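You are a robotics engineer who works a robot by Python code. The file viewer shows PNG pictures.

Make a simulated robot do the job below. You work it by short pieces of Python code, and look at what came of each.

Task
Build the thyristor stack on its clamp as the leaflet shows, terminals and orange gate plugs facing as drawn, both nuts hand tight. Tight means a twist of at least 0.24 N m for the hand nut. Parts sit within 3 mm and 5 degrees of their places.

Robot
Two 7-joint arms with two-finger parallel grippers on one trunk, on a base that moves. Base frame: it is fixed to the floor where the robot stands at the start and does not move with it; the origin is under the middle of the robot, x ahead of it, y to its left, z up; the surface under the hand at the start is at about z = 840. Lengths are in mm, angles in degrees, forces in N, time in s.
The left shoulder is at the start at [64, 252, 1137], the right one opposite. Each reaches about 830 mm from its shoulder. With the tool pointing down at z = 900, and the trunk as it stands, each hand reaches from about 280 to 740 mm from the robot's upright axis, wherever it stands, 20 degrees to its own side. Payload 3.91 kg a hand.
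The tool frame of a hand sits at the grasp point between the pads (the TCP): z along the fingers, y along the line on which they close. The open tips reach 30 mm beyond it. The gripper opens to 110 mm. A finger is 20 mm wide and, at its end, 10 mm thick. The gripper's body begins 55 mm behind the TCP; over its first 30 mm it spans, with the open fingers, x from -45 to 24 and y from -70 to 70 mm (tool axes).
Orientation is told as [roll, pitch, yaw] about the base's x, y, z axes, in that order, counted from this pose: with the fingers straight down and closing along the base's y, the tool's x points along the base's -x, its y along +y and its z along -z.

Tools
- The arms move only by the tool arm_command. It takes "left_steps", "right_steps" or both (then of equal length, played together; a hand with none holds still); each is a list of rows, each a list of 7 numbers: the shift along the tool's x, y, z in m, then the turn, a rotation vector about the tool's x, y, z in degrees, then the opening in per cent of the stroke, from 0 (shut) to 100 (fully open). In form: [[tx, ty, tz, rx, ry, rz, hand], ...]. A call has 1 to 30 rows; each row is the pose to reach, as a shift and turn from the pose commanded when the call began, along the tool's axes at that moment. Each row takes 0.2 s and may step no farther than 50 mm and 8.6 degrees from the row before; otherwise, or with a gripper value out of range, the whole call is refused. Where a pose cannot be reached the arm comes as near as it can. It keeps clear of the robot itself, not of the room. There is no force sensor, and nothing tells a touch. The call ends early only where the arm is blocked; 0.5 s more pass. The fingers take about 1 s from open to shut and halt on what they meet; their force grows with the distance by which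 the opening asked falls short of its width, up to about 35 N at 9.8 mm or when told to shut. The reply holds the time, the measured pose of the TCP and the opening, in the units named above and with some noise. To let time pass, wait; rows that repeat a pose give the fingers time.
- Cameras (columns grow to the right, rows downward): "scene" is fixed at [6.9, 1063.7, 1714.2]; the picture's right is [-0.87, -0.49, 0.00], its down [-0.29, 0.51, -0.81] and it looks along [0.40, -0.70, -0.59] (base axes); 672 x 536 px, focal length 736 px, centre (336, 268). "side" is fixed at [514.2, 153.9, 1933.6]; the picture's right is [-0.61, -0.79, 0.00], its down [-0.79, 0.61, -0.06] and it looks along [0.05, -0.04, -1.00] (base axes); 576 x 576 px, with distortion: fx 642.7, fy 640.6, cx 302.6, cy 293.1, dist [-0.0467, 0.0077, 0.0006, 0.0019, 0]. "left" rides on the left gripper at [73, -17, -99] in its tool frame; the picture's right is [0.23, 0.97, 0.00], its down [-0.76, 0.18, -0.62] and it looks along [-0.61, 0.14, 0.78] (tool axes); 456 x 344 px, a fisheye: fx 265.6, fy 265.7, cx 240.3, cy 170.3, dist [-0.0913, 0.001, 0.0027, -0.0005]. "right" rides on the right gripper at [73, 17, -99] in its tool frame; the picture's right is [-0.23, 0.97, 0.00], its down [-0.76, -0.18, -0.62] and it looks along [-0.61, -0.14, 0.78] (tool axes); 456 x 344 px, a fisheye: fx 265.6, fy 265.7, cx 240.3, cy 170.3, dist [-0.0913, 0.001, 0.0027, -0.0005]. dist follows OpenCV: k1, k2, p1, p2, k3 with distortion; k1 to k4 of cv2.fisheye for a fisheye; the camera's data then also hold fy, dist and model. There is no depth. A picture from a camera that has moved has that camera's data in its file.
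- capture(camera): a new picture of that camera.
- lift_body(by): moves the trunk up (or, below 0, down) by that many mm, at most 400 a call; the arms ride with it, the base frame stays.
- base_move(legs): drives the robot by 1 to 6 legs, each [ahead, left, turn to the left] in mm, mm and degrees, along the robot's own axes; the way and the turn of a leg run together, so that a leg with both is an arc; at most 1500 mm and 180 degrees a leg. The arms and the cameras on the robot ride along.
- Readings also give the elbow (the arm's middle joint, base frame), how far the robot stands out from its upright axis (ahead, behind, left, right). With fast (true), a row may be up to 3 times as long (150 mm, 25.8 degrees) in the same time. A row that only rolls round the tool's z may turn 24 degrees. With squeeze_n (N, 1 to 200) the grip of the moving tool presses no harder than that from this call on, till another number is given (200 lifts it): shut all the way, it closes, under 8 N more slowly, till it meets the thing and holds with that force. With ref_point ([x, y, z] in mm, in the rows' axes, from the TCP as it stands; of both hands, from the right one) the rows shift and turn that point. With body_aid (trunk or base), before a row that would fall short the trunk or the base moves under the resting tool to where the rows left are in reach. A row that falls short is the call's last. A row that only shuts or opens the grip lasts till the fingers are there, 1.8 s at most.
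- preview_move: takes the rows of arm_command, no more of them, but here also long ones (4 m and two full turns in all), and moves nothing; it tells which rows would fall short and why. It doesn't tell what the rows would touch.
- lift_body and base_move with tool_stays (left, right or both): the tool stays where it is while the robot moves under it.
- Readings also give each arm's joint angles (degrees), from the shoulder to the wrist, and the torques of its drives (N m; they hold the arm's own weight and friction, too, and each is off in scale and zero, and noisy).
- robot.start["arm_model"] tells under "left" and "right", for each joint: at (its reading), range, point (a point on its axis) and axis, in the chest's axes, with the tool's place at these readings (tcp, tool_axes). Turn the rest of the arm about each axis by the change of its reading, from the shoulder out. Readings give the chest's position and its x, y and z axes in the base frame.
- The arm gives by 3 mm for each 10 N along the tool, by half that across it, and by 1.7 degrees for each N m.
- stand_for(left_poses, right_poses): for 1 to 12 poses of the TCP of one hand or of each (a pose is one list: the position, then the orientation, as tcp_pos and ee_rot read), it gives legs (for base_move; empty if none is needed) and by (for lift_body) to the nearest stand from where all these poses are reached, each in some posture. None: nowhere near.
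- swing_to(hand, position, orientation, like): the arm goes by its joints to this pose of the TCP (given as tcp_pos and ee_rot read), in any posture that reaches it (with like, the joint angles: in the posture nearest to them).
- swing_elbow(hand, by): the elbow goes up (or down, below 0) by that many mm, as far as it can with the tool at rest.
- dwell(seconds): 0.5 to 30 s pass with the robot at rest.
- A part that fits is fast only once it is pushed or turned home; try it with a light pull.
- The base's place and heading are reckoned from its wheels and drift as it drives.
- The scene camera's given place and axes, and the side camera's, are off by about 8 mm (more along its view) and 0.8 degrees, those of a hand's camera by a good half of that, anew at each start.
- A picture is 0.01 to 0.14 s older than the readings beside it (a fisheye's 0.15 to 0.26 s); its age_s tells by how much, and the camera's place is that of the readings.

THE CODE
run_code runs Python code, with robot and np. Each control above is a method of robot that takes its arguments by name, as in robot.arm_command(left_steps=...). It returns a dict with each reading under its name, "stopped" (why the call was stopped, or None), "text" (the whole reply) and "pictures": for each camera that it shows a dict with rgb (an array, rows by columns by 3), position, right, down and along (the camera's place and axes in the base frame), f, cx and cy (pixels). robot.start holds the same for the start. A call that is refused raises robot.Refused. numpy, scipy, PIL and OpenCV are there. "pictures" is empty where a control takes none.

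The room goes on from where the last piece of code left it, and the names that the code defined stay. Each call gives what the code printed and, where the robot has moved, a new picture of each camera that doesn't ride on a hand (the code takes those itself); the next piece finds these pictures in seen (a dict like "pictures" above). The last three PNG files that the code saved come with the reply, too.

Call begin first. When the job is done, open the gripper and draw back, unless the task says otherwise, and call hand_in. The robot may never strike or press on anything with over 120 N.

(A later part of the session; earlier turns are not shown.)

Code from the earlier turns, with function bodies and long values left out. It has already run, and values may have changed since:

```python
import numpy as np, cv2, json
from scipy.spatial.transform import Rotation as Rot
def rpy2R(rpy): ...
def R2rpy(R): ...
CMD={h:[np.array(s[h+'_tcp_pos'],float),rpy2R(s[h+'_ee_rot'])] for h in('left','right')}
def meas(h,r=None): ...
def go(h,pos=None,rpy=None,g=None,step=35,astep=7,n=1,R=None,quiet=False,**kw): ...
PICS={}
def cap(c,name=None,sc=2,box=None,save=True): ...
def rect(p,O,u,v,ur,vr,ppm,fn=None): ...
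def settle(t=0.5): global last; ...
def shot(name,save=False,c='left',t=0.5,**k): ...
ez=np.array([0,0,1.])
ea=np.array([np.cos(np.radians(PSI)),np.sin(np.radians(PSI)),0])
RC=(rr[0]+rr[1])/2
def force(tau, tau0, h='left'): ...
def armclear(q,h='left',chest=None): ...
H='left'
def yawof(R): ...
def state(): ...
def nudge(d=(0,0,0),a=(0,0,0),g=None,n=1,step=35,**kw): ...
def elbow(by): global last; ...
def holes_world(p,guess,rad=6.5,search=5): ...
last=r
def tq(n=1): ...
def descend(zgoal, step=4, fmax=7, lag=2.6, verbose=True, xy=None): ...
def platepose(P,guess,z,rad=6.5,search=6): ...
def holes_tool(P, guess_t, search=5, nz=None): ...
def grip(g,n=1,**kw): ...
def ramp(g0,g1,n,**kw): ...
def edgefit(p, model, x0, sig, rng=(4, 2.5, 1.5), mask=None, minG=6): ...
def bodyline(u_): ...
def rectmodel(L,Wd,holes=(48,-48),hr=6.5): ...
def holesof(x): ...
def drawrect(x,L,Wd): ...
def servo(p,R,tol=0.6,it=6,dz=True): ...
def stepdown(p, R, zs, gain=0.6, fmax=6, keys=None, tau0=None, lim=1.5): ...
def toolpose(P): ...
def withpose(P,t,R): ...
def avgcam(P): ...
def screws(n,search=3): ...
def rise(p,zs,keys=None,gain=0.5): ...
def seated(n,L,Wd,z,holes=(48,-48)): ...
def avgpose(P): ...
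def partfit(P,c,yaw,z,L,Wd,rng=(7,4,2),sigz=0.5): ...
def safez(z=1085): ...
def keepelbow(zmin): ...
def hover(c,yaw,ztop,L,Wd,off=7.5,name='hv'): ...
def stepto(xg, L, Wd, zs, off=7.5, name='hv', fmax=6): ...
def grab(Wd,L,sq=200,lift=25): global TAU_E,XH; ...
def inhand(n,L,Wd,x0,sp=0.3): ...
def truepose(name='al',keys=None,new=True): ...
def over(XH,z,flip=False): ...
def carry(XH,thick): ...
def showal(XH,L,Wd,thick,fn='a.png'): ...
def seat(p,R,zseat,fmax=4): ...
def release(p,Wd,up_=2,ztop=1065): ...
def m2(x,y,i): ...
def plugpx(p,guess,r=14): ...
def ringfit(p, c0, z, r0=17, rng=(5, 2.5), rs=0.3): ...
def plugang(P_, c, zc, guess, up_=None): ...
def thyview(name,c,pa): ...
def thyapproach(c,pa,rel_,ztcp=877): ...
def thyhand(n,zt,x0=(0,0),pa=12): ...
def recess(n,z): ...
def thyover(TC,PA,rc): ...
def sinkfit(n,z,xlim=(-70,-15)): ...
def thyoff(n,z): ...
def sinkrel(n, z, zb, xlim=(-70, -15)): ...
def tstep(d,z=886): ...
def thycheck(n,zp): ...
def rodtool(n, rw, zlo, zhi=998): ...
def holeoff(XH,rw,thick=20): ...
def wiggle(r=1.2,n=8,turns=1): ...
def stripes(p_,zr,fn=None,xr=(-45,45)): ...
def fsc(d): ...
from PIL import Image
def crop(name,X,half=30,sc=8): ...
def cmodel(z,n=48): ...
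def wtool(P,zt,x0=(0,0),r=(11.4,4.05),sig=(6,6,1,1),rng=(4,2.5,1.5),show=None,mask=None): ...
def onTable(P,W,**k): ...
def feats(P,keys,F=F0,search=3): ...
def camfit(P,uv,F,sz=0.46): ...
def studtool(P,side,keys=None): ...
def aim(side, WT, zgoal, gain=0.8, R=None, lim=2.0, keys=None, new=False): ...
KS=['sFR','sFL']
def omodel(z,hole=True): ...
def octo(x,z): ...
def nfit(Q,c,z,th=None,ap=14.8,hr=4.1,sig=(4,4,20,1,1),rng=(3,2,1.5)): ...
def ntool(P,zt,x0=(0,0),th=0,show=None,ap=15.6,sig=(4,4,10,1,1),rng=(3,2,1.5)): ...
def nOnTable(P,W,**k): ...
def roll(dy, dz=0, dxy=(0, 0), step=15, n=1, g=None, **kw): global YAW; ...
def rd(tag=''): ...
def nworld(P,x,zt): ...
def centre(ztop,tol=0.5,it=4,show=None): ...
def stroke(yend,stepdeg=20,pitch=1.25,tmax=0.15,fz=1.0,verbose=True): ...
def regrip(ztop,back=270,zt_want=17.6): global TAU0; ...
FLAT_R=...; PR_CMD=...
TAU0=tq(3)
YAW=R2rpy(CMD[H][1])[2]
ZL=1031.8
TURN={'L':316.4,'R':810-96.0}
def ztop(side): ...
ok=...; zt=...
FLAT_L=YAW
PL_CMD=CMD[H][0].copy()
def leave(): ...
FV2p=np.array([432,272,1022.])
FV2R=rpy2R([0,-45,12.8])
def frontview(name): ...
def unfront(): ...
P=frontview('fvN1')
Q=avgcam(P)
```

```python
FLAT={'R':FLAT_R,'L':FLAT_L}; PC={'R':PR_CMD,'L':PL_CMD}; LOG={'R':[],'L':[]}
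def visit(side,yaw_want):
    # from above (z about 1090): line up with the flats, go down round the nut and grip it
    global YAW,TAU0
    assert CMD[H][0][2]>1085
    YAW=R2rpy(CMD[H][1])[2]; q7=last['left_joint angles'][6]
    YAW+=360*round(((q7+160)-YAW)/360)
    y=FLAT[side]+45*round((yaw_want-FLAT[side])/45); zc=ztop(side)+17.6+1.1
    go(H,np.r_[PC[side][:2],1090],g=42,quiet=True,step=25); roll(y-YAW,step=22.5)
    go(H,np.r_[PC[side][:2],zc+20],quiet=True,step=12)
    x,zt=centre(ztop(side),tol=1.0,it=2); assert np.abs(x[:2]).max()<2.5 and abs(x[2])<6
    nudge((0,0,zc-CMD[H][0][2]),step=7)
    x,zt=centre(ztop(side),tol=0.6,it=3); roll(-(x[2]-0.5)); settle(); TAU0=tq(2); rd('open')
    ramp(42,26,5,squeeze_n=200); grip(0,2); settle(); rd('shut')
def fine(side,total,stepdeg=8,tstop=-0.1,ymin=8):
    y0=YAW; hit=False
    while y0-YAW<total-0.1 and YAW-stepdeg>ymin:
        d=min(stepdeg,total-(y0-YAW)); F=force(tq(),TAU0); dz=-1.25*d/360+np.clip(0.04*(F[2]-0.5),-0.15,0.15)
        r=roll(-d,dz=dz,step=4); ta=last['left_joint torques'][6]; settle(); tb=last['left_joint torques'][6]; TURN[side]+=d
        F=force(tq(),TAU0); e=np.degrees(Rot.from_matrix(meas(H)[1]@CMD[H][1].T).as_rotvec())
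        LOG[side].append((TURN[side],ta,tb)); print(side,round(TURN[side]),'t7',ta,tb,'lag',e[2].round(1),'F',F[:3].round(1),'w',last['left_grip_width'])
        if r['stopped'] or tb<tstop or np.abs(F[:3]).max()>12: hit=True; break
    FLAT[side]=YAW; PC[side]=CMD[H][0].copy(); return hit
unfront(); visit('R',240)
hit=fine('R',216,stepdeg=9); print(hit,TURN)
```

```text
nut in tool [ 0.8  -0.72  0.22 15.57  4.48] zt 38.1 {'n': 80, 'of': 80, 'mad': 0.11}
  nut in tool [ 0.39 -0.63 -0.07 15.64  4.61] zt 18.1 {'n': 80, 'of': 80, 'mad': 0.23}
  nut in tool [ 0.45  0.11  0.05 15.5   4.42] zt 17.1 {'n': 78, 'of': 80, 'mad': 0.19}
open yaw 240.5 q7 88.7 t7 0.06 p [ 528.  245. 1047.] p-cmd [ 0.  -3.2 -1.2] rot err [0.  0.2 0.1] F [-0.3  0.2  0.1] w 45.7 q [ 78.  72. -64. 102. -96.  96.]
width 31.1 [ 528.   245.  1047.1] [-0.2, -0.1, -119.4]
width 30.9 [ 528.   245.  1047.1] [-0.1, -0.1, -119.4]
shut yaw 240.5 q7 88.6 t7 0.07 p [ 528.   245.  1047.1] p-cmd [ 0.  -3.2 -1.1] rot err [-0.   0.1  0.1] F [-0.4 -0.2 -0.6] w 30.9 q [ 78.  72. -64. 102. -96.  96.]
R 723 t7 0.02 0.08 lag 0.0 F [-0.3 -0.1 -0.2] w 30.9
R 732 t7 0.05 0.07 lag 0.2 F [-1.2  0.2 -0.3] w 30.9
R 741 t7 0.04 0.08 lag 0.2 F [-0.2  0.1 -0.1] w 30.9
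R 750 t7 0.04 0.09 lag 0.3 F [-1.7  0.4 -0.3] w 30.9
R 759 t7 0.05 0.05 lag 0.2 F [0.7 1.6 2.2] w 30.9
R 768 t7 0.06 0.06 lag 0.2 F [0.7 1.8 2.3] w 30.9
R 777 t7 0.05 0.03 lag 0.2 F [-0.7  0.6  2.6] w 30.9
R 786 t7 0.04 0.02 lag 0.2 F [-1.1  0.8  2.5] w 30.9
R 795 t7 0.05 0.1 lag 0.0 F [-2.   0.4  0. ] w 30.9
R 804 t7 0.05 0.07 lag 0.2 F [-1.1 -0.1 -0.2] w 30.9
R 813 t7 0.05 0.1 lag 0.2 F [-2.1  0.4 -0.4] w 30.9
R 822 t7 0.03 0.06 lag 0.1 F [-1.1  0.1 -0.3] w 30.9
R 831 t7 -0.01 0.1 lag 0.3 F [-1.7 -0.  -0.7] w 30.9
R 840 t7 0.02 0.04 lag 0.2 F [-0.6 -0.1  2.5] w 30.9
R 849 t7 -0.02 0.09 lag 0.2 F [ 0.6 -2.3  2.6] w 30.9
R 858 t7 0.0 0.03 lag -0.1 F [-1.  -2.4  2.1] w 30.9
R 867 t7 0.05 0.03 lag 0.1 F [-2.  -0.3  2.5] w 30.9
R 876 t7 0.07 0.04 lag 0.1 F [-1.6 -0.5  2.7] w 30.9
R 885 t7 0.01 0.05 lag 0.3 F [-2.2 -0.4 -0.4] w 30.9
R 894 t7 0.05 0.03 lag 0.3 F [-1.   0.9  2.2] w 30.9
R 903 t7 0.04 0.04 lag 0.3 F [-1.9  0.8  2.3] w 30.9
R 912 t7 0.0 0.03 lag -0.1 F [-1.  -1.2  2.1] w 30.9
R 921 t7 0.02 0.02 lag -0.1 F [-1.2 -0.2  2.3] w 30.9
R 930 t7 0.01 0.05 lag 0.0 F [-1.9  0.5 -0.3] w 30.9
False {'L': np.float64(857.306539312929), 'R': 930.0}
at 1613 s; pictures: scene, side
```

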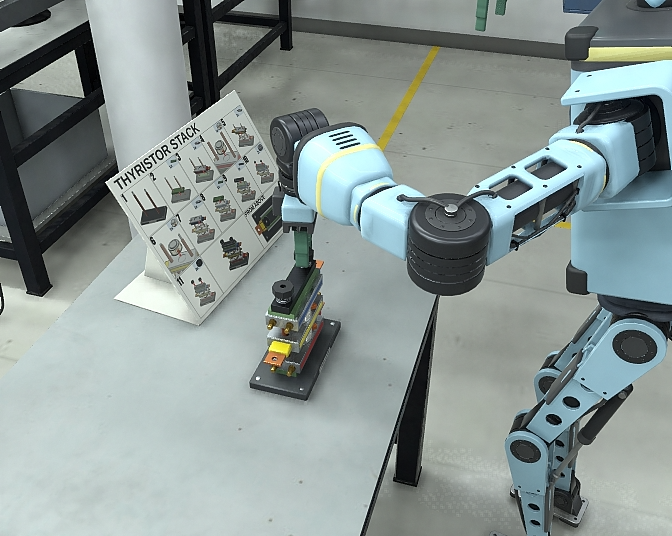

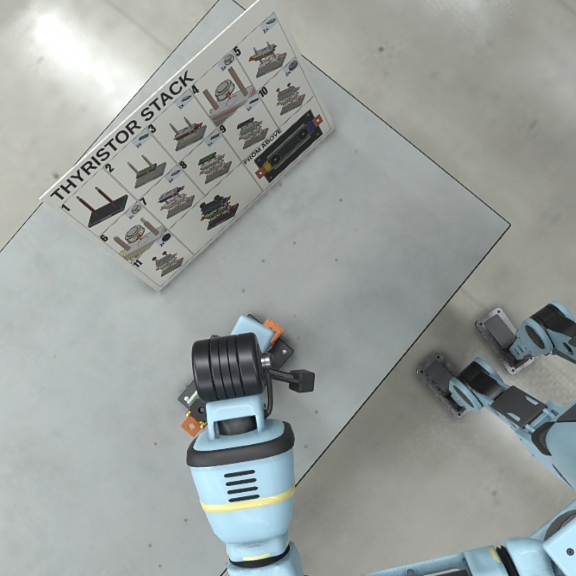

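```python
leave(); visit('L',240)
hit=fine('L',180,stepdeg=9); print(hit,TURN)
```

```text
width 45.8 [ 527.2  245.4 1046.5] [-0.1, -0.1, 24.5]
  nut in tool [-0.14  0.57  0.62 15.78  4.43] zt 36.0 {'n': 76, 'of': 80, 'mad': 0.2}
  nut in tool [ 0.59  0.97  0.9  15.82  4.46] zt 17.2 {'n': 71, 'of': 80, 'mad': 0.18}
  nut in tool [-0.25  0.48  0.17 15.86  4.61] zt 17.3 {'n': 70, 'of': 80, 'mad': 0.18}
open yaw 238.1 q7 71.2 t7 0.07 p [ 507.5  337.9 1046.6] p-cmd [ 0.6 -4.3 -1.1] rot err [-0.1  0.1  0.2] F [0.2 0.2 0.3] w 45.8 q [ 76.  81. -64.  95. -94.  92.]
width 31.0 [ 507.3  339.  1047.3] [0.0, -0.1, -121.7]
width 30.4 [ 507.3  339.  1047.3] [0.0, -0.1, -121.7]
shut yaw 238.1 q7 71.0 t7 0.07 p [ 507.3  339.  1047.3] p-cmd [ 0.4 -3.2 -0.4] rot err [-0.1  0.1  0.2] F [ 0.  -0.  -0.2] w 30.4 q [ 76.  81. -64.  95. -94.  92.]
L 866 t7 0.01 0.06 lag 0.1 F [0.7 0.3 0.1] w 30.4
L 875 t7 0.03 0.05 lag 0.2 F [-1.9 -0.  -0. ] w 30.4
L 884 t7 0.03 0.03 lag 0.3 F [-3.3 -3.3 -0.3] w 30.4
L 893 t7 -0.01 0.04 lag -0.0 F [-3.6 -1.8 -0.7] w 30.4
L 902 t7 0.05 0.11 lag -0.0 F [-1.7  0.2 -0.7] w 30.4
L 911 t7 0.0 0.06 lag 0.1 F [-4.  -1.   2.3] w 30.4
L 920 t7 0.03 0.1 lag -0.0 F [ 0.4  1.  -0.3] w 30.4
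L 929 t7 0.03 0.06 lag 0.2 F [-1.5  2.   0.1] w 30.4
L 938 t7 0.02 0.01 lag 0.2 F [-5.3 -2.  -0.3] w 30.4
L 947 t7 -0.01 0.07 lag 0.2 F [-0.3  0.1 -0.3] w 30.4
L 956 t7 0.02 0.03 lag 0.1 F [-2.3 -3.3 -1. ] w 30.4
L 965 t7 0.03 0.04 lag 0.2 F [-1.2 -3.5  1.4] w 30.4
L 974 t7 0.01 0.03 lag 0.1 F [-1.6 -1.9  2.3] w 30.4
L 983 t7 0.05 0.04 lag 0.1 F [-2.7 -1.8  1.9] w 30.4
L 992 t7 0.0 0.04 lag 0.1 F [-2.6 -1.9  2.2] w 30.4
L 1001 t7 0.01 0.05 lag -0.0 F [-2.4 -1.8  2.3] w 30.4
L 1010 t7 0.02 0.04 lag -0.0 F [-0.3 -0.3 -0.4] w 30.4
L 1019 t7 0.01 0.05 lag 0.2 F [-0.6 -0.1 -0.2] w 30.4
L 1028 t7 0.04 0.06 lag 0.1 F [-2.9 -0.4 -0.3] w 30.4
L 1037 t7 0.03 0.04 lag 0.2 F [-2.3 -2.4 -0.7] w 30.4
False {'L': np.float64(1037.306539312929), 'R': 930.0}
at 1659 s; pictures: scene, side
```

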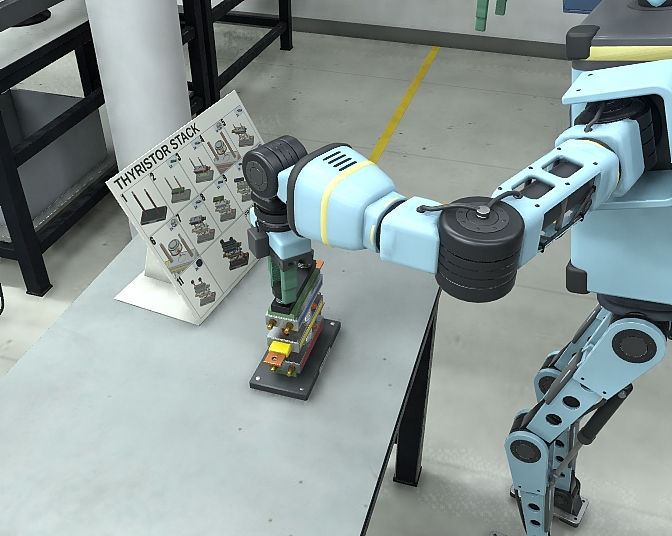

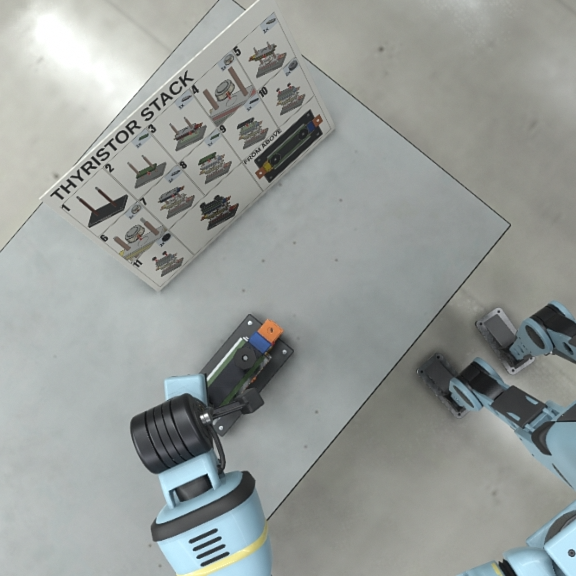

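```python
leave(); visit('R',240)
hit=fine('R',180,stepdeg=9); print(hit,TURN)
```

```text
width 46.5 [ 506.2  340.6 1045.4] [0.2, 0.2, 58.3]
  nut in tool [ 0.68 -0.03  0.11 15.65  4.38] zt 35.7 {'n': 77, 'of': 80, 'mad': 0.23}
  nut in tool [ 0.57  0.12 -0.35 15.65  4.41] zt 16.1 {'n': 78, 'of': 80, 'mad': 0.21}
open yaw 250.3 q7 98.7 t7 0.09 p [ 528.6  244.8 1044.7] p-cmd [ 0.6 -3.4 -2.8] rot err [ 0.2 -0.2 -0.1] F [-0.  -0.   0.1] w 46.5 q [ 79.  73. -65. 103. -96.  95.]
width 31.2 [ 528.6  244.8 1044.7] [0.1, 0.2, -109.8]
width 30.6 [ 528.5  244.8 1044.7] [0.1, 0.2, -109.8]
shut yaw 250.3 q7 98.6 t7 0.08 p [ 528.5  244.8 1044.7] p-cmd [ 0.5 -3.4 -2.8] rot err [ 0.2 -0.2 -0.1] F [ 0.4 -0.   0.2] w 30.6 q [ 79.  73. -65. 103. -96.  95.]
R 939 t7 0.03 0.06 lag 0.3 F [-1.   0.6  0.1] w 30.6
R 948 t7 0.06 0.06 lag 0.2 F [ 0.5 -2.1 -0.3] w 30.6
R 957 t7 0.06 0.1 lag 0.2 F [-0.9  1.  -0.5] w 30.6
R 966 t7 0.06 0.09 lag 0.2 F [-0.2  0.1  0.3] w 30.6
R 975 t7 0.06 0.09 lag 0.2 F [-0.4  0.3  0.4] w 30.6
R 984 t7 0.06 0.02 lag 0.2 F [-1.9 -1.   0.1] w 30.6
R 993 t7 0.0 0.16 lag 0.2 F [-1.   1.6 -0. ] w 30.6
R 1002 t7 0.06 0.04 lag 0.2 F [-2.1  0.8 -0.4] w 30.6
R 1011 t7 0.07 0.07 lag 0.2 F [-1.2  0.2  0.3] w 30.6
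R 1020 t7 0.06 0.14 lag 0.1 F [-0.5  0.1 -3. ] w 30.6
R 1029 t7 0.06 0.06 lag 0.2 F [-0.8 -0.3 -2.7] w 30.6
R 1038 t7 0.09 0.11 lag 0.3 F [-1.2  0.6 -0.2] w 30.6
R 1047 t7 0.06 0.04 lag 0.3 F [-0.9  0.9  2.3] w 30.6
R 1056 t7 0.0 0.03 lag -0.2 F [-0.6  0.7  2.5] w 30.6
R 1065 t7 0.01 0.07 lag 0.1 F [-1.4  0.2  0.1] w 30.6
R 1074 t7 0.06 0.05 lag -0.0 F [-0.8  0.4  2.4] w 30.6
R 1083 t7 0.05 0.11 lag 0.3 F [-0.9  0.6 -0. ] w 30.6
R 1092 t7 0.06 0.05 lag 0.3 F [-0.7  0.2  2.2] w 30.6
R 1101 t7 0.08 0.09 lag 0.2 F [-1.2  0.4 -0.2] w 30.6
R 1110 t7 0.07 0.06 lag 0.3 F [-0.1  0.3  2.3] w 30.6
False {'L': np.float64(1037.306539312929), 'R': 1110.0}
at 1704 s; pictures: scene, side
```

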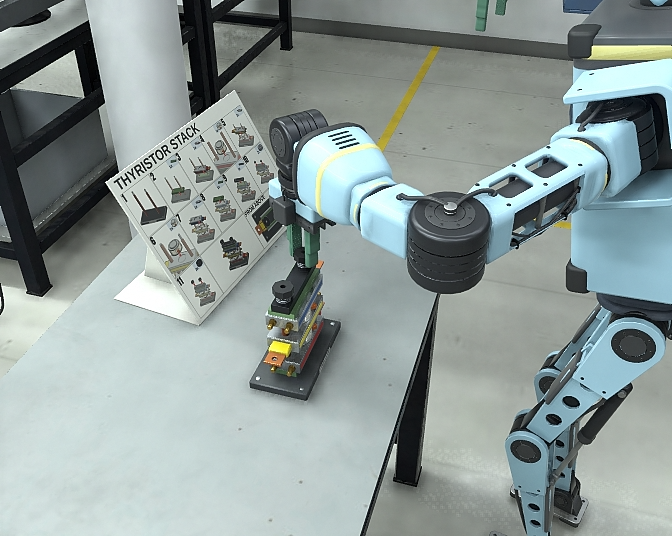

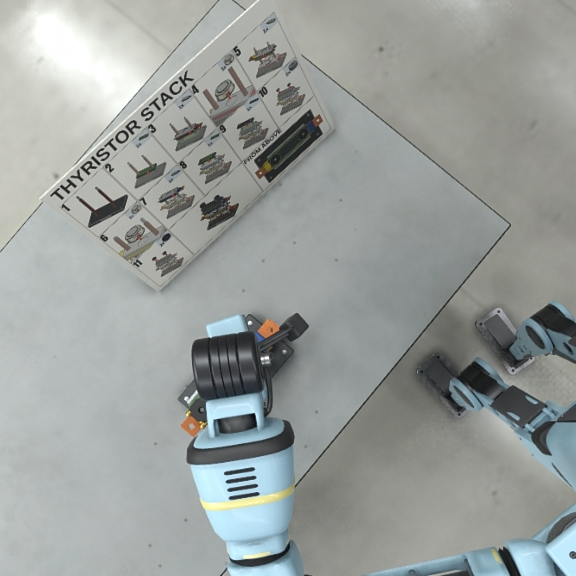

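```python
leave(); visit('L',240)
hit=fine('L',180,stepdeg=9); print(hit,TURN)
```

```text
width 46.3 [ 529.1  245.5 1042.7] [0.3, 0.0, 70.5]
  nut in tool [ 0.03  0.67  0.43 15.78  4.46] zt 37.7 {'n': 79, 'of': 80, 'mad': 0.23}
  nut in tool [ 0.64 -0.22  0.34 15.69  4.34] zt 15.8 {'n': 73, 'of': 80, 'mad': 0.29}
open yaw 238.3 q7 71.3 t7 0.04 p [ 506.9  338.3 1044.1] p-cmd [-0.  -3.9 -3. ] rot err [ 0.1  0.1 -0.2] F [-0.1  0.   0.1] w 46.3 q [ 78.  81. -66.  95. -94.  92.]
width 31.1 [ 506.5  338.6 1044.1] [-0.4, 0.0, -121.6]
width 30.5 [ 506.5  338.7 1044.1] [-0.4, 0.0, -121.6]
shut yaw 238.3 q7 71.7 t7 0.08 p [ 506.5  338.7 1044.1] p-cmd [-0.4 -3.5 -3. ] rot err [0.2 0.3 0.1] F [-0.7 -0.   0.1] w 30.5 q [ 78.  81. -66.  95. -94.  92.]
L 1046 t7 0.06 0.01 lag 0.3 F [-3.9 -0.9  0.2] w 30.5
L 1055 t7 0.07 0.06 lag 0.3 F [-4.  -0.8  0.4] w 30.5
L 1064 t7 0.04 0.0 lag -0.1 F [-3.9 -0.7  0.6] w 30.5
L 1073 t7 0.01 0.04 lag -0.1 F [-4.4 -1.3  0.2] w 30.5
L 1082 t7 0.0 0.01 lag 0.1 F [-5.2 -1.7 -0.3] w 30.5
L 1091 t7 0.01 0.05 lag 0.0 F [-5.2 -1.4 -0.3] w 30.5
L 1100 t7 0.02 0.04 lag -0.1 F [-2.9 -1.7  0.1] w 30.5
L 1109 t7 0.02 0.08 lag 0.0 F [-3.8 -2.5 -0. ] w 30.5
L 1118 t7 0.01 0.07 lag -0.1 F [-0.6  0.3  0.4] w 30.5
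L 1127 t7 0.01 0.09 lag 0.1 F [-0.8  0.1  0.1] w 30.5
L 1136 t7 0.06 0.1 lag 0.1 F [-0.5  0.3  0.2] w 30.5
L 1145 t7 0.07 0.09 lag 0.2 F [-1.3  0.1 -0.3] w 30.5
L 1154 t7 0.03 0.03 lag 0.2 F [-3.3 -1.5 -0.1] w 30.5
L 1163 t7 0.01 0.03 lag 0.1 F [-4.4  0.6 -0.2] w 30.5
L 1172 t7 0.0 0.08 lag 0.1 F [0.3 0.2 0.1] w 30.5
L 1181 t7 0.05 0.05 lag 0.1 F [-0.2  0.2 -0.2] w 30.5
L 1190 t7 0.02 0.06 lag 0.2 F [-5.6  2.6  0.6] w 30.5
L 1199 t7 0.01 0.03 lag -0.2 F [-0.2  2.7  0.4] w 30.5
L 1208 t7 0.05 0.08 lag 0.2 F [-4.3  0.1  0.2] w 30.5
L 1217 t7 0.03 0.08 lag 0.3 F [-2.   0.1  0.5] w 30.5
False {'L': np.float64(1217.306539312929), 'R': 1110.0}
at 1747 s; pictures: scene, side
```

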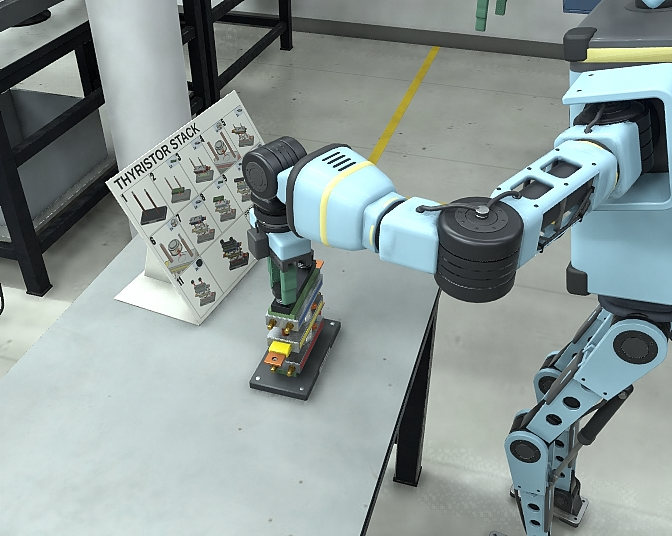

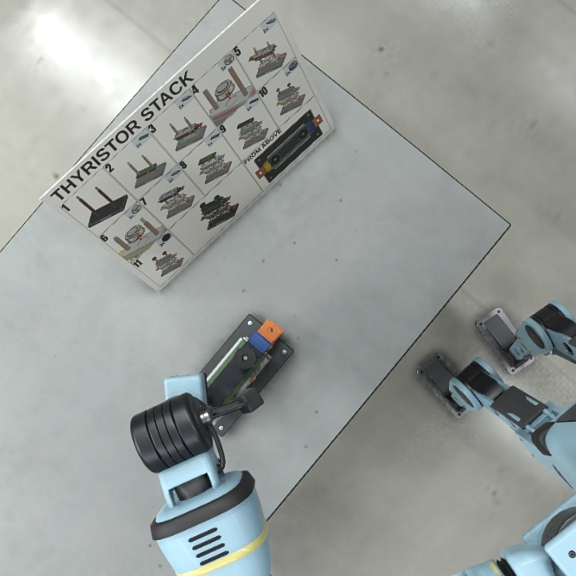

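```python
leave(); P=frontview('fvN2')
ims=[rect(avgcam(PICS[n]),np.r_[RC[:2],0],-ea,ez,(-80,80),(990,1036),10) for n in ('fvN1','fvN2')]
Image.fromarray(np.vstack(ims).astype(np.uint8)).save('m.png')
```

```text
width 46.5 [ 507.4  339.  1043.8] [0.4, 0.0, 58.6]
clr 213 elbow [55.8, 379.5, 1273.7] chest z 1248.6
at 1757 s; pictures: scene, side, fvN2.png, m.png
```

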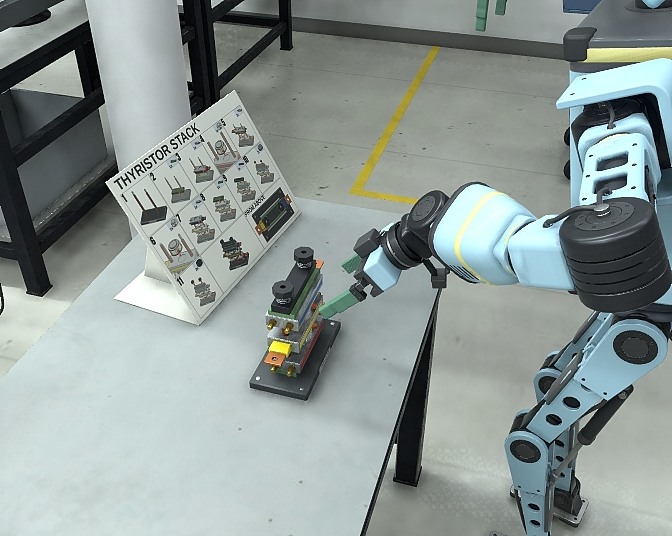

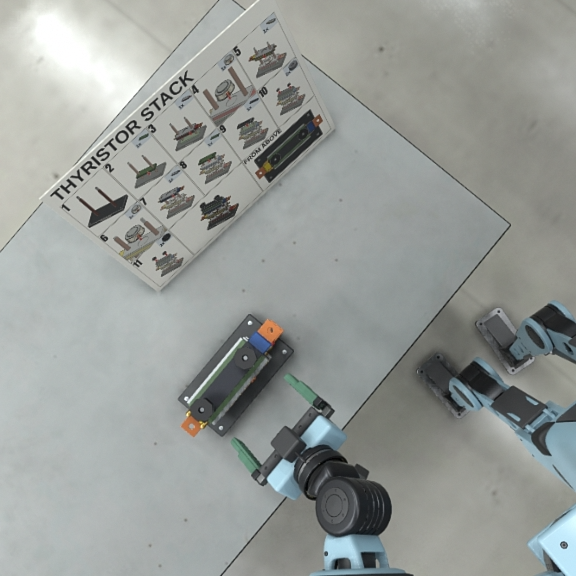

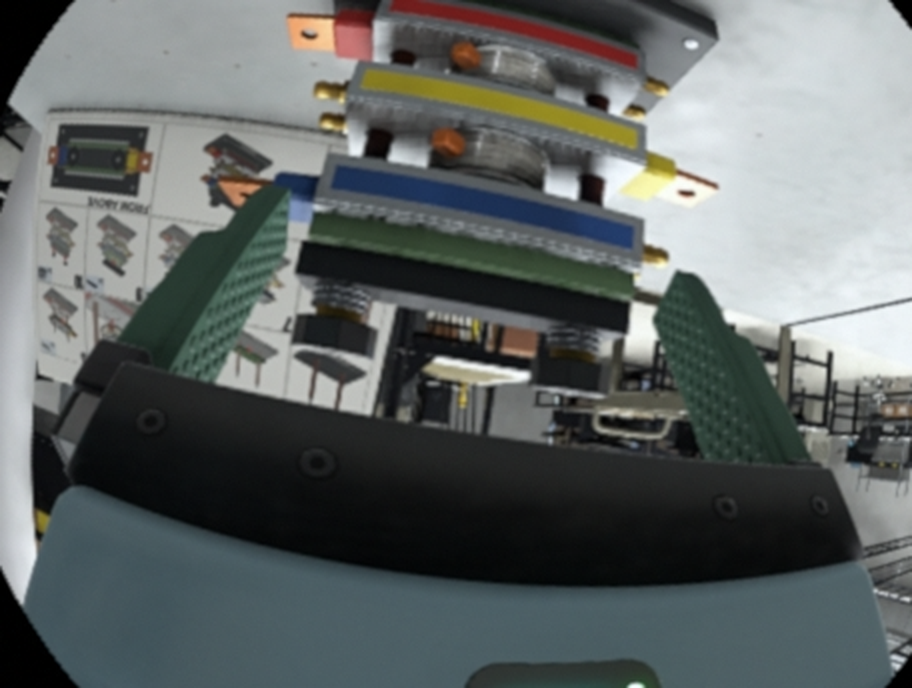

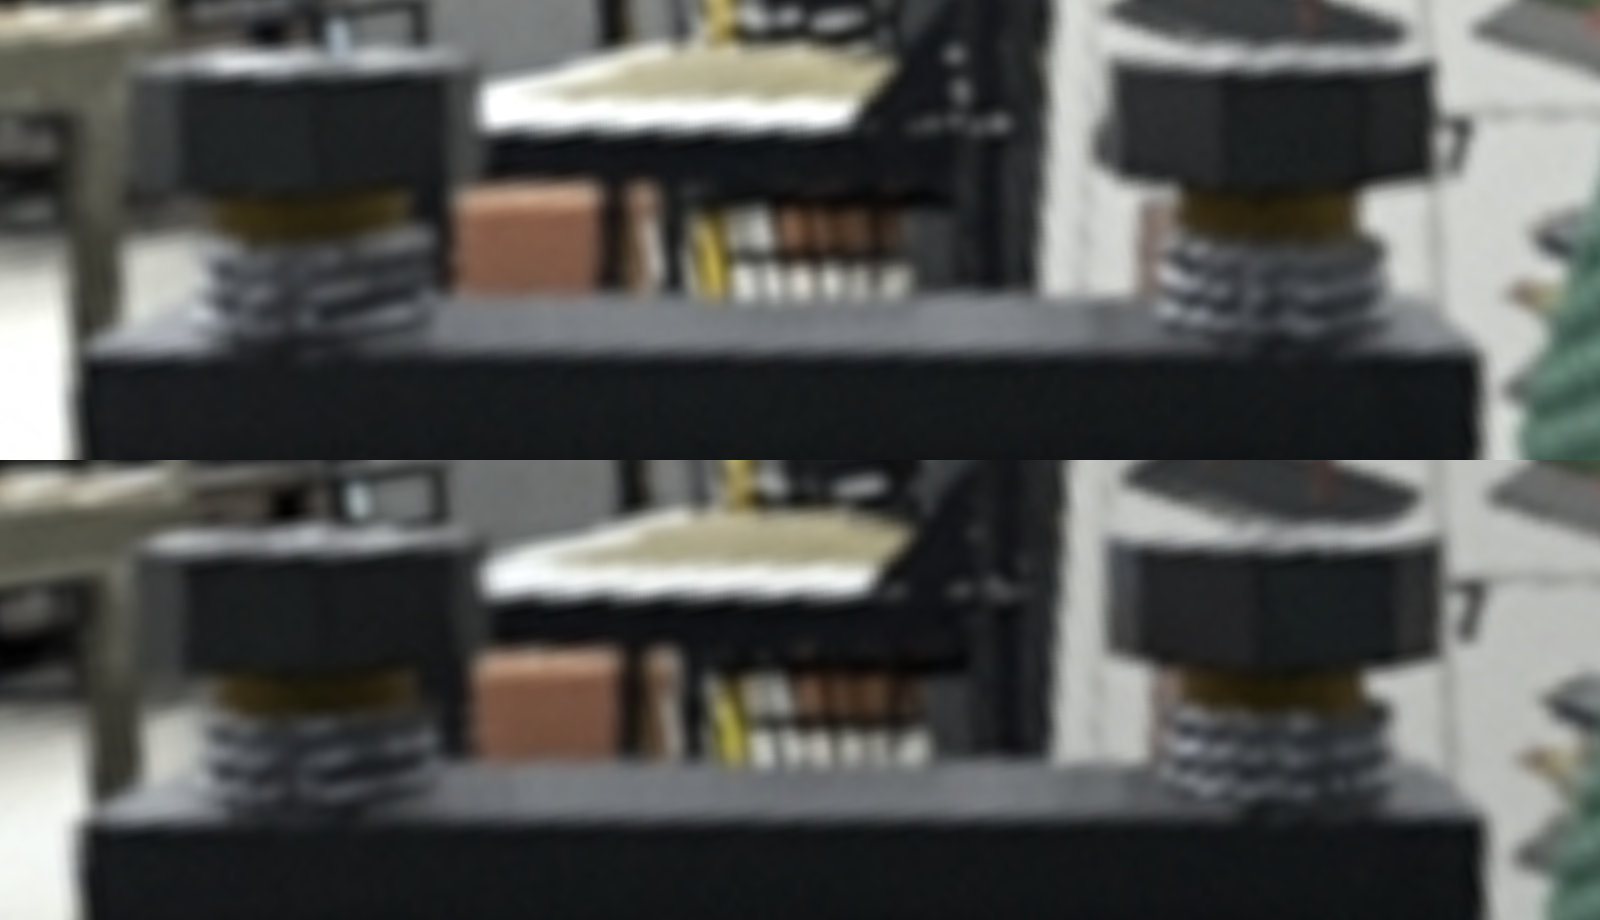

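```python
unfront(); visit('R',240)
hit=fine('R',180,stepdeg=9); print(hit,TURN)
```

```text
nut in tool [ 0.89 -0.19  0.16 15.59  4.4 ] zt 35.6 {'n': 78, 'of': 80, 'mad': 0.2}
  nut in tool [ 1.11  0.85  0.19 15.55  4.38] zt 16.0 {'n': 78, 'of': 80, 'mad': 0.21}
  nut in tool [-0.66  0.1   0.15 15.74  4.39] zt 15.9 {'n': 78, 'of': 80, 'mad': 0.21}
  nut in tool [-0.64  0.14 -0.15 15.78  4.42] zt 15.9 {'n': 78, 'of': 80, 'mad': 0.21}
open yaw 251.0 q7 99.1 t7 0.05 p [ 528.1  245.6 1044.1] p-cmd [-0.3 -2.7 -2.7] rot err [ 0.3  0.1 -0.1] F [-0.3 -0.1 -0.2] w 45.7 q [ 77.  72. -64. 102. -96.  95.]
width 31.0 [ 527.9  245.7 1044.2] [-0.2, 0.2, -109.1]
width 30.6 [ 527.9  245.7 1044.2] [-0.2, 0.1, -109.1]
shut yaw 251.0 q7 99.1 t7 0.06 p [ 527.9  245.7 1044.2] p-cmd [-0.5 -2.6 -2.6] rot err [ 0.2  0.2 -0.1] F [ 0.5 -0.1  0.3] w 30.6 q [ 77.  72. -64. 103. -96.  95.]
R 1119 t7 0.02 0.05 lag -0.1 F [-0.1  0.1 -0.3] w 30.6
R 1128 t7 0.0 0.04 lag 0.2 F [ 2.   1.1 -3.1] w 30.6
R 1137 t7 0.0 0.03 lag 0.0 F [ 2.   1.8 -0.6] w 30.6
R 1146 t7 0.0 0.02 lag 0.1 F [ 2.   1.2 -0.1] w 30.6
R 1155 t7 0.03 0.03 lag 0.1 F [-0.6  0.1 -0.4] w 30.6
R 1164 t7 0.03 0.04 lag 0.3 F [-0.3  0.1 -0.1] w 30.6
R 1173 t7 0.01 0.02 lag 0.1 F [-0.3  0.5 -0.1] w 30.6
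R 1182 t7 0.01 0.03 lag 0.3 F [-0.5  0.  -0.4] w 30.6
R 1191 t7 -0.01 0.04 lag 0.1 F [-1.2  0.5 -0.3] w 30.6
R 1200 t7 -0.01 0.02 lag 0.3 F [-1.5  0.1 -0.8] w 30.6
R 1209 t7 0.04 0.02 lag 0.3 F [-0.5 -0.7 -0.3] w 30.6
R 1218 t7 -0.02 0.01 lag 0.2 F [-0.5 -0.2 -0.3] w 30.6
R 1227 t7 -0.03 0.05 lag -0.1 F [-3.5  0.3 -0.6] w 30.6
R 1236 t7 0.01 0.02 lag 0.2 F [-0.7  0.7  2.2] w 30.6
R 1245 t7 -0.02 0.01 lag 0.1 F [-0.7 -1.6 -0.1] w 30.6
R 1254 t7 -0.02 0.02 lag 0.1 F [-0.6 -1.5 -0.9] w 30.6
R 1263 t7 -0.02 0.03 lag 0.2 F [ 0.  -2.2 -0.7] w 30.6
R 1272 t7 -0.03 -0.01 lag 0.1 F [-2.7 -1.9 -0.7] w 30.6
R 1281 t7 -0.06 0.01 lag 0.0 F [-4.5 -0.5  1.1] w 30.6
R 1290 t7 -0.02 -0.03 lag 0.3 F [-3.5 -1.8  1.8] w 30.6
False {'L': np.float64(1217.306539312929), 'R': 1290.0}
at 1802 s; pictures: scene, side
```

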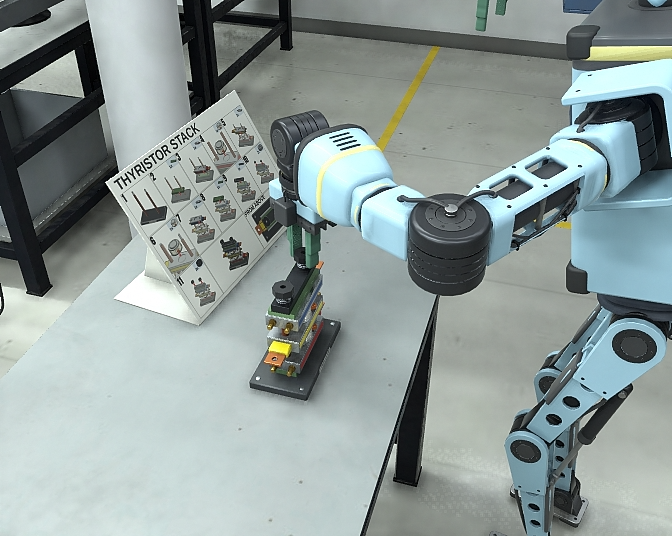

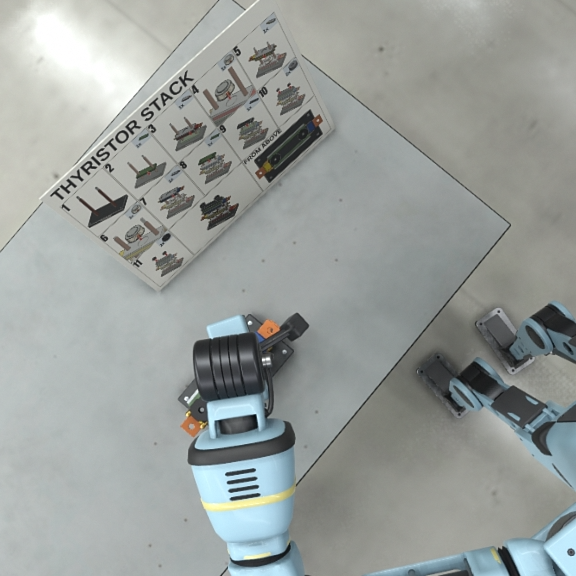

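```python
leave(); visit('L',240)
hit=fine('L',180,stepdeg=9,tstop=-0.18); print(hit,TURN)
```

```text
width 46.3 [ 528.1  244.9 1041.8] [-0.2, 0.0, 71.1]
  nut in tool [-1.33 -0.12  0.44 15.9   4.47] zt 36.5 {'n': 77, 'of': 80, 'mad': 0.2}
  nut in tool [ 0.38  0.09 -0.36 15.77  4.41] zt 35.2 {'n': 76, 'of': 80, 'mad': 0.21}
  nut in tool [ 1.56  0.4   0.17 15.64  4.4 ] zt 13.9 {'n': 68, 'of': 80, 'mad': 0.19}
  nut in tool [ 1.53  0.33  0.1  15.6   4.42] zt 13.9 {'n': 70, 'of': 80, 'mad': 0.18}
  nut in tool [-1.24  0.51  0.57 15.82  4.38] zt 15.6 {'n': 71, 'of': 80, 'mad': 0.12}
open yaw 238.2 q7 71.3 t7 0.09 p [ 507.6  340.2 1043.1] p-cmd [ 0.  -3.  -3.4] rot err [-0.2  0.   0.3] F [ 0.   0.1 -0.1] w 46.3 q [ 77.  81. -65.  95. -93.  92.]
width 31.0 [ 507.7  340.1 1043.1] [0.1, -0.2, -121.5]
width 30.6 [ 507.7  340.1 1043.1] [0.1, -0.2, -121.5]
shut yaw 238.2 q7 71.3 t7 0.07 p [ 507.7  340.1 1043.1] p-cmd [ 0.1 -3.1 -3.4] rot err [-0.2  0.   0.3] F [1.  0.2 0.1] w 30.6 q [ 77.  81. -65.  95. -93.  92.]
L 1226 t7 0.05 0.03 lag 0.2 F [-0.9 -0.7 -2.6] w 30.6
L 1235 t7 -0.02 0.01 lag 0.3 F [-1.7 -4.2 -3.6] w 30.6
L 1244 t7 -0.01 0.02 lag 0.2 F [-0.9 -2.6 -2.9] w 30.6
L 1253 t7 -0.08 0.0 lag 0.2 F [-1.3 -3.7 -0.7] w 30.6
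L 1262 t7 -0.04 -0.02 lag 0.3 F [-2.7 -4.2 -2.6] w 30.6
L 1271 t7 -0.05 0.03 lag 0.1 F [ 1.  -2.2 -0.1] w 30.6
L 1280 t7 -0.03 -0.03 lag 0.1 F [ 1.2 -2.9 -0.1] w 30.6
L 1289 t7 -0.04 -0.03 lag -0.0 F [-0.3 -3.8 -2.4] w 30.6
L 1298 t7 -0.03 0.08 lag 0.4 F [-0.4 -3.4 -2.4] w 30.6
L 1307 t7 -0.06 -0.03 lag -0.0 F [ 0.5 -6.  -2.5] w 30.6
L 1316 t7 -0.03 -0.03 lag 0.2 F [ 0.3 -5.6 -1.1] w 30.6
L 1325 t7 -0.1 -0.03 lag -0.0 F [ 0.  -6.  -0.4] w 30.6
L 1334 t7 -0.04 -0.02 lag 0.2 F [-0.8 -6.8 -0.6] w 30.6
L 1343 t7 -0.1 -0.03 lag -0.0 F [-1.4 -7.2 -0.3] w 30.6
L 1352 t7 -0.06 -0.01 lag 0.3 F [-1.5 -6.9 -0.2] w 30.6
L 1361 t7 -0.06 -0.04 lag 0.3 F [ 1.3 -5.3 -0.8] w 30.6
L 1370 t7 -0.09 0.0 lag 0.1 F [-0.2 -6.2 -0.6] w 30.6
L 1379 t7 -0.09 0.0 lag 0.1 F [-2.1 -6.4 -0.7] w 30.6
L 1388 t7 -0.07 0.02 lag 0.1 F [-3.7 -6.9  0.7] w 30.6
L 1397 t7 -0.01 -0.02 lag 0.2 F [-2.3 -5.7 -1.2] w 30.6
False {'L': np.float64(1397.306539312929), 'R': 1290.0}
at 1851 s; pictures: scene, side
```

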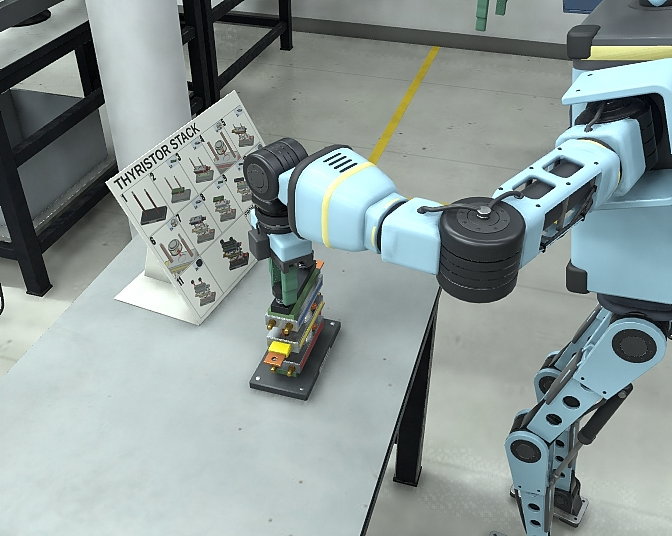

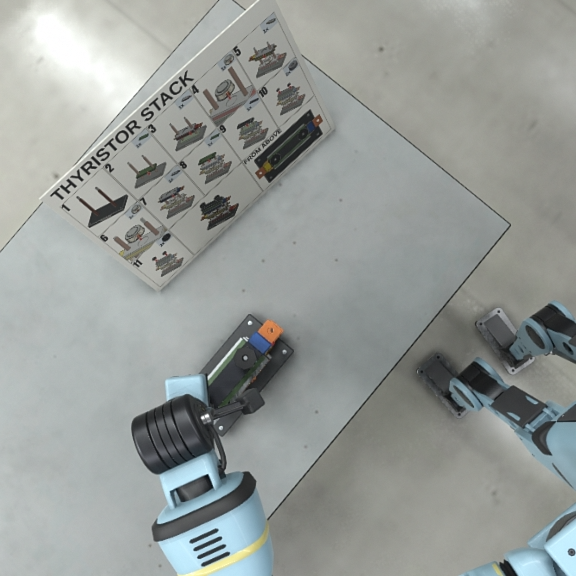

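```python
def centre(ztop,tol=0.5,it=4,show=None):
    for k in range(it):
        P=shot('nc'); t,Rm=avgpose(P); zt=t[2]-ztop; x,i=ntool(P,zt,sig=(4,4,30,1,1),show=show); e=x[:2]-[0.1,0.2]
        print('  nut in tool',x.round(2),'zt',round(zt,1),i)
        if np.abs(e).max()<tol or k==it-1: break
        d=Rm@np.r_[e,0]; nudge((0,0,1.5)); nudge(0.7*d*[1,1,0]-[0,0,1.5],n=2)
    return x,zt
def visit(side,yaw_want):
    global YAW,TAU0
    assert CMD[H][0][2]>1085
    YAW=R2rpy(CMD[H][1])[2]; q7=last['left_joint angles'][6]
    YAW+=360*round(((q7+160)-YAW)/360)
    y=FLAT[side]+45*round((yaw_want-FLAT[side])/45); zc=ztop(side)+17.6+2.0
    go(H,np.r_[PC[side][:2],1090],g=42,quiet=True,step=25); roll(y-YAW,step=22.5)
    go(H,np.r_[PC[side][:2],zc+20],quiet=True,step=12)
    x,zt=centre(ztop(side),tol=2.0,it=2); assert np.abs(x[:2]).max()<2.5 and abs(x[2])<6
    nudge((0,0,zc-CMD[H][0][2]),step=7)
    x,zt=centre(ztop(side),tol=0.6,it=5); roll(-(x[2]-0.5)); settle(); TAU0=tq(2); rd('open')
    ramp(42,26,5,squeeze_n=200); grip(0,2); settle(); rd('shut')
leave(); visit('R',240)
hit=fine('R',180,stepdeg=9,tstop=-0.22); print(hit,TURN)
```

```text
width 46.7 [ 508.3  340.  1042.5] [0.3, 0.0, 58.4]
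  nut in tool [-0.41  1.16  0.12 15.63  4.33] zt 36.6 {'n': 72, 'of': 80, 'mad': 0.18}
  nut in tool [ 0.22  0.21  0.12 15.65  4.36] zt 17.4 {'n': 76, 'of': 80, 'mad': 0.16}
open yaw 251.3 q7 99.7 t7 0.07 p [ 528.9  245.3 1045.3] p-cmd [ 0.5 -3.  -1.8] rot err [0.1 0.2 0.1] F [ 0.1  0.1 -0. ] w 46.7 q [ 78.  72. -64. 102. -96.  95.]
width 31.0 [ 528.9  245.3 1045.3] [-0.2, 0.0, -108.6]
width 30.7 [ 528.9  245.3 1045.3] [-0.2, 0.0, -108.6]
shut yaw 251.3 q7 99.6 t7 0.08 p [ 528.9  245.3 1045.3] p-cmd [ 0.5 -3.  -1.8] rot err [0.1 0.2 0.1] F [-0.3 -0.1 -0.1] w 30.7 q [ 78.  72. -64. 102. -96.  95.]
R 1299 t7 -0.1 -0.02 lag 0.1 F [-4.  -1.3  1.9] w 30.7
R 1308 t7 -0.06 -0.02 lag 0.1 F [-0.4 -2.1  2.2] w 30.7
R 1317 t7 -0.1 -0.04 lag 0.1 F [-0.5 -0.3  2.6] w 30.7
R 1326 t7 -0.1 -0.05 lag 0.1 F [-1.8 -1.3  4.8] w 30.7
R 1335 t7 -0.07 -0.07 lag 0.2 F [-0.1 -0.4  2.7] w 30.7
R 1344 t7 -0.1 -0.03 lag 0.2 F [-0.4 -0.2  2.5] w 30.7
R 1353 t7 -0.12 -0.06 lag 0.2 F [-0.3 -0.8  2.7] w 30.7
R 1362 t7 -0.12 -0.06 lag 0.1 F [-0.6 -0.1  2.9] w 30.7
R 1371 t7 -0.12 -0.07 lag 0.1 F [-0.2 -0.4  2.7] w 30.7
R 1380 t7 -0.14 -0.06 lag -0.0 F [-0.5 -0.3  2.7] w 30.7
R 1389 t7 -0.09 -0.05 lag 0.4 F [-1.2 -0.3 -0.2] w 30.7
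R 1398 t7 -0.13 -0.03 lag 0.2 F [-2.7  1.5  2.1] w 30.7
R 1407 t7 -0.16 -0.04 lag 0.2 F [-4.4  0.   2.7] w 30.7
R 1416 t7 -0.13 -0.05 lag 0.4 F [-5.  -0.7 -0. ] w 30.7
R 1425 t7 -0.17 -0.05 lag 0.2 F [-3.4 -0.3  2.5] w 30.7
R 1434 t7 -0.11 -0.13 lag 0.3 F [-1.8 -0.5  2.7] w 30.7
R 1443 t7 -0.17 -0.08 lag 0.2 F [-4.5 -1.2  2.2] w 30.7
R 1452 t7 -0.76 -0.69 lag 1.5 F [-4.9 -0.  -0.1] w 30.8
True {'L': np.float64(1397.306539312929), 'R': 1452.0}
at 1894 s; pictures: scene, side
```

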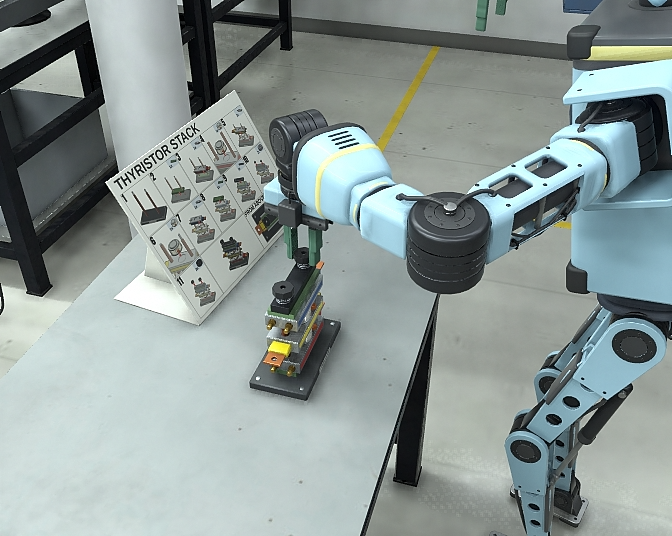

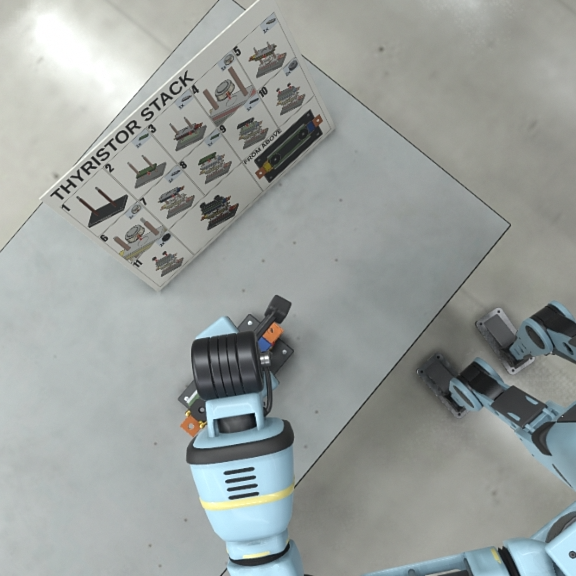

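```python
P=cap('left','tR'); print(ntool(P,17.5,sig=(4,4,30,1,1)))
ramp(26,42,4); P=shot('tR2'); x,i=ntool(P,17.5,sig=(4,4,30,1,1)); print(x,i); rd(); FLAT['R']=YAW-(x[2]-0.3); print(FLAT)
nudge((0,0,20),step=7); nudge((0,0,26),step=12)
visit('L',200)
hit=fine('L',36,stepdeg=6,tstop=-0.35)
if not hit: hit=fine('L',90,stepdeg=2,tstop=-0.35)
print(hit,TURN)
```

```text
(array([ 0.61,  0.1 , -4.09, 15.14,  4.59]), {'n': 75, 'of': 80, 'mad': 0.2})
width 46.1 [ 528.9  246.  1043.3] [0.3, 0.0, 89.5]
[ 0.07  0.66 -5.28 15.13  4.52] {'n': 69, 'of': 80, 'mad': 0.2}
 yaw 89.3 q7 -62.3 t7 0.08 p [ 528.9  245.9 1043.3] p-cmd [ 0.5 -2.4 -4.5] rot err [0.  0.3 0.2] F [-1.6  0.5 -0.1] w 46.1 q [ 80.  73. -68. 102. -95.  94.]
{'R': np.float64(94.90607451010467), 'L': np.float64(58.216290338076334)}
  nut in tool [-1.26  1.78  0.21 15.47  4.49] zt 36.1 {'n': 78, 'of': 80, 'mad': 0.2}
  nut in tool [-1.04  1.9  -0.6  15.37  4.53] zt 16.2 {'n': 79, 'of': 80, 'mad': 0.27}
  nut in tool [ 0.02  0.84  0.67 15.5   4.46] zt 16.2 {'n': 75, 'of': 80, 'mad': 0.26}
  nut in tool [-0.01 -0.23  0.54 15.51  4.46] zt 15.9 {'n': 75, 'of': 80, 'mad': 0.23}
open yaw 193.2 q7 26.1 t7 0.07 p [ 506.7  339.6 1043.3] p-cmd [-0.4 -1.8 -3.4] rot err [-0.1  0.3  0. ] F [-0.4 -0.2  0. ] w 46.1 q [ 77.  80. -66.  94. -94.  92.]
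width 30.9 [ 506.7  340.  1043.2] [0.0, -0.3, -166.8]
width 30.4 [ 506.7  340.  1043.2] [0.0, -0.3, -166.8]
shut yaw 193.2 q7 26.1 t7 0.11 p [ 506.7  340.  1043.2] p-cmd [-0.4 -1.4 -3.5] rot err [-0.1  0.3  0. ] F [0.1 0.7 0.1] w 30.4 q [ 77.  80. -66.  94. -94.  92.]
L 1403 t7 -0.16 -0.06 lag 0.4 F [-1.1  2.1  0.5] w 30.4
L 1409 t7 -0.11 -0.07 lag 0.3 F [-0.5  0.1  0.1] w 30.4
L 1415 t7 -0.12 -0.04 lag 0.0 F [ 0.   0.  -0.1] w 30.4
L 1421 t7 -0.14 -0.04 lag 0.2 F [ 0.8  0.3 -0.1] w 30.4
L 1427 t7 -0.16 -0.08 lag 0.3 F [0.3 0.  0.4] w 30.4
L 1433 t7 -0.13 -0.03 lag 0.4 F [0.5 0.4 0.4] w 30.4
L 1435 t7 -0.15 -0.07 lag 0.4 F [ 0.3 -0.1 -0.1] w 30.4
L 1437 t7 -0.17 -0.07 lag 0.4 F [ 2.7  1.3 -0.2] w 30.4
L 1439 t7 -0.17 -0.12 lag 0.4 F [3.4 1.3 0.1] w 30.4
L 1441 t7 -0.15 -0.11 lag 0.4 F [1.5 0.6 2.8] w 30.4
L 1443 t7 -0.16 -0.14 lag 0.3 F [ 0.1 -0.3  0.3] w 30.4
L 1445 t7 -0.18 -0.12 lag 0.4 F [ 0.6 -0.2  0.1] w 30.4
L 1447 t7 -0.19 -0.17 lag 0.4 F [ 0.9 -0.3 -0.2] w 30.4
L 1449 t7 -0.16 -0.07 lag 0.4 F [ 0.1 -0.4 -0. ] w 30.4
L 1451 t7 -0.16 -0.06 lag 0.4 F [ 0.3 -0.1  0. ] w 30.4
L 1453 t7 -0.14 -0.11 lag 0.4 F [ 0.6 -0.3 -0.5] w 30.4
L 1455 t7 -0.14 -0.12 lag 0.3 F [ 0.6 -0.6 -0.2] w 30.4
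L 1457 t7 -0.21 -0.07 lag 0.3 F [-2.5 -0.3  0.1] w 30.4
L 1459 t7 -0.49 -0.55 lag 1.3 F [-2.7 -1.1 -0. ] w 30.5
True {'L': np.float64(1459.306539312929), 'R': 1452.0}
at 1935 s; pictures: scene, side, tR.png
```

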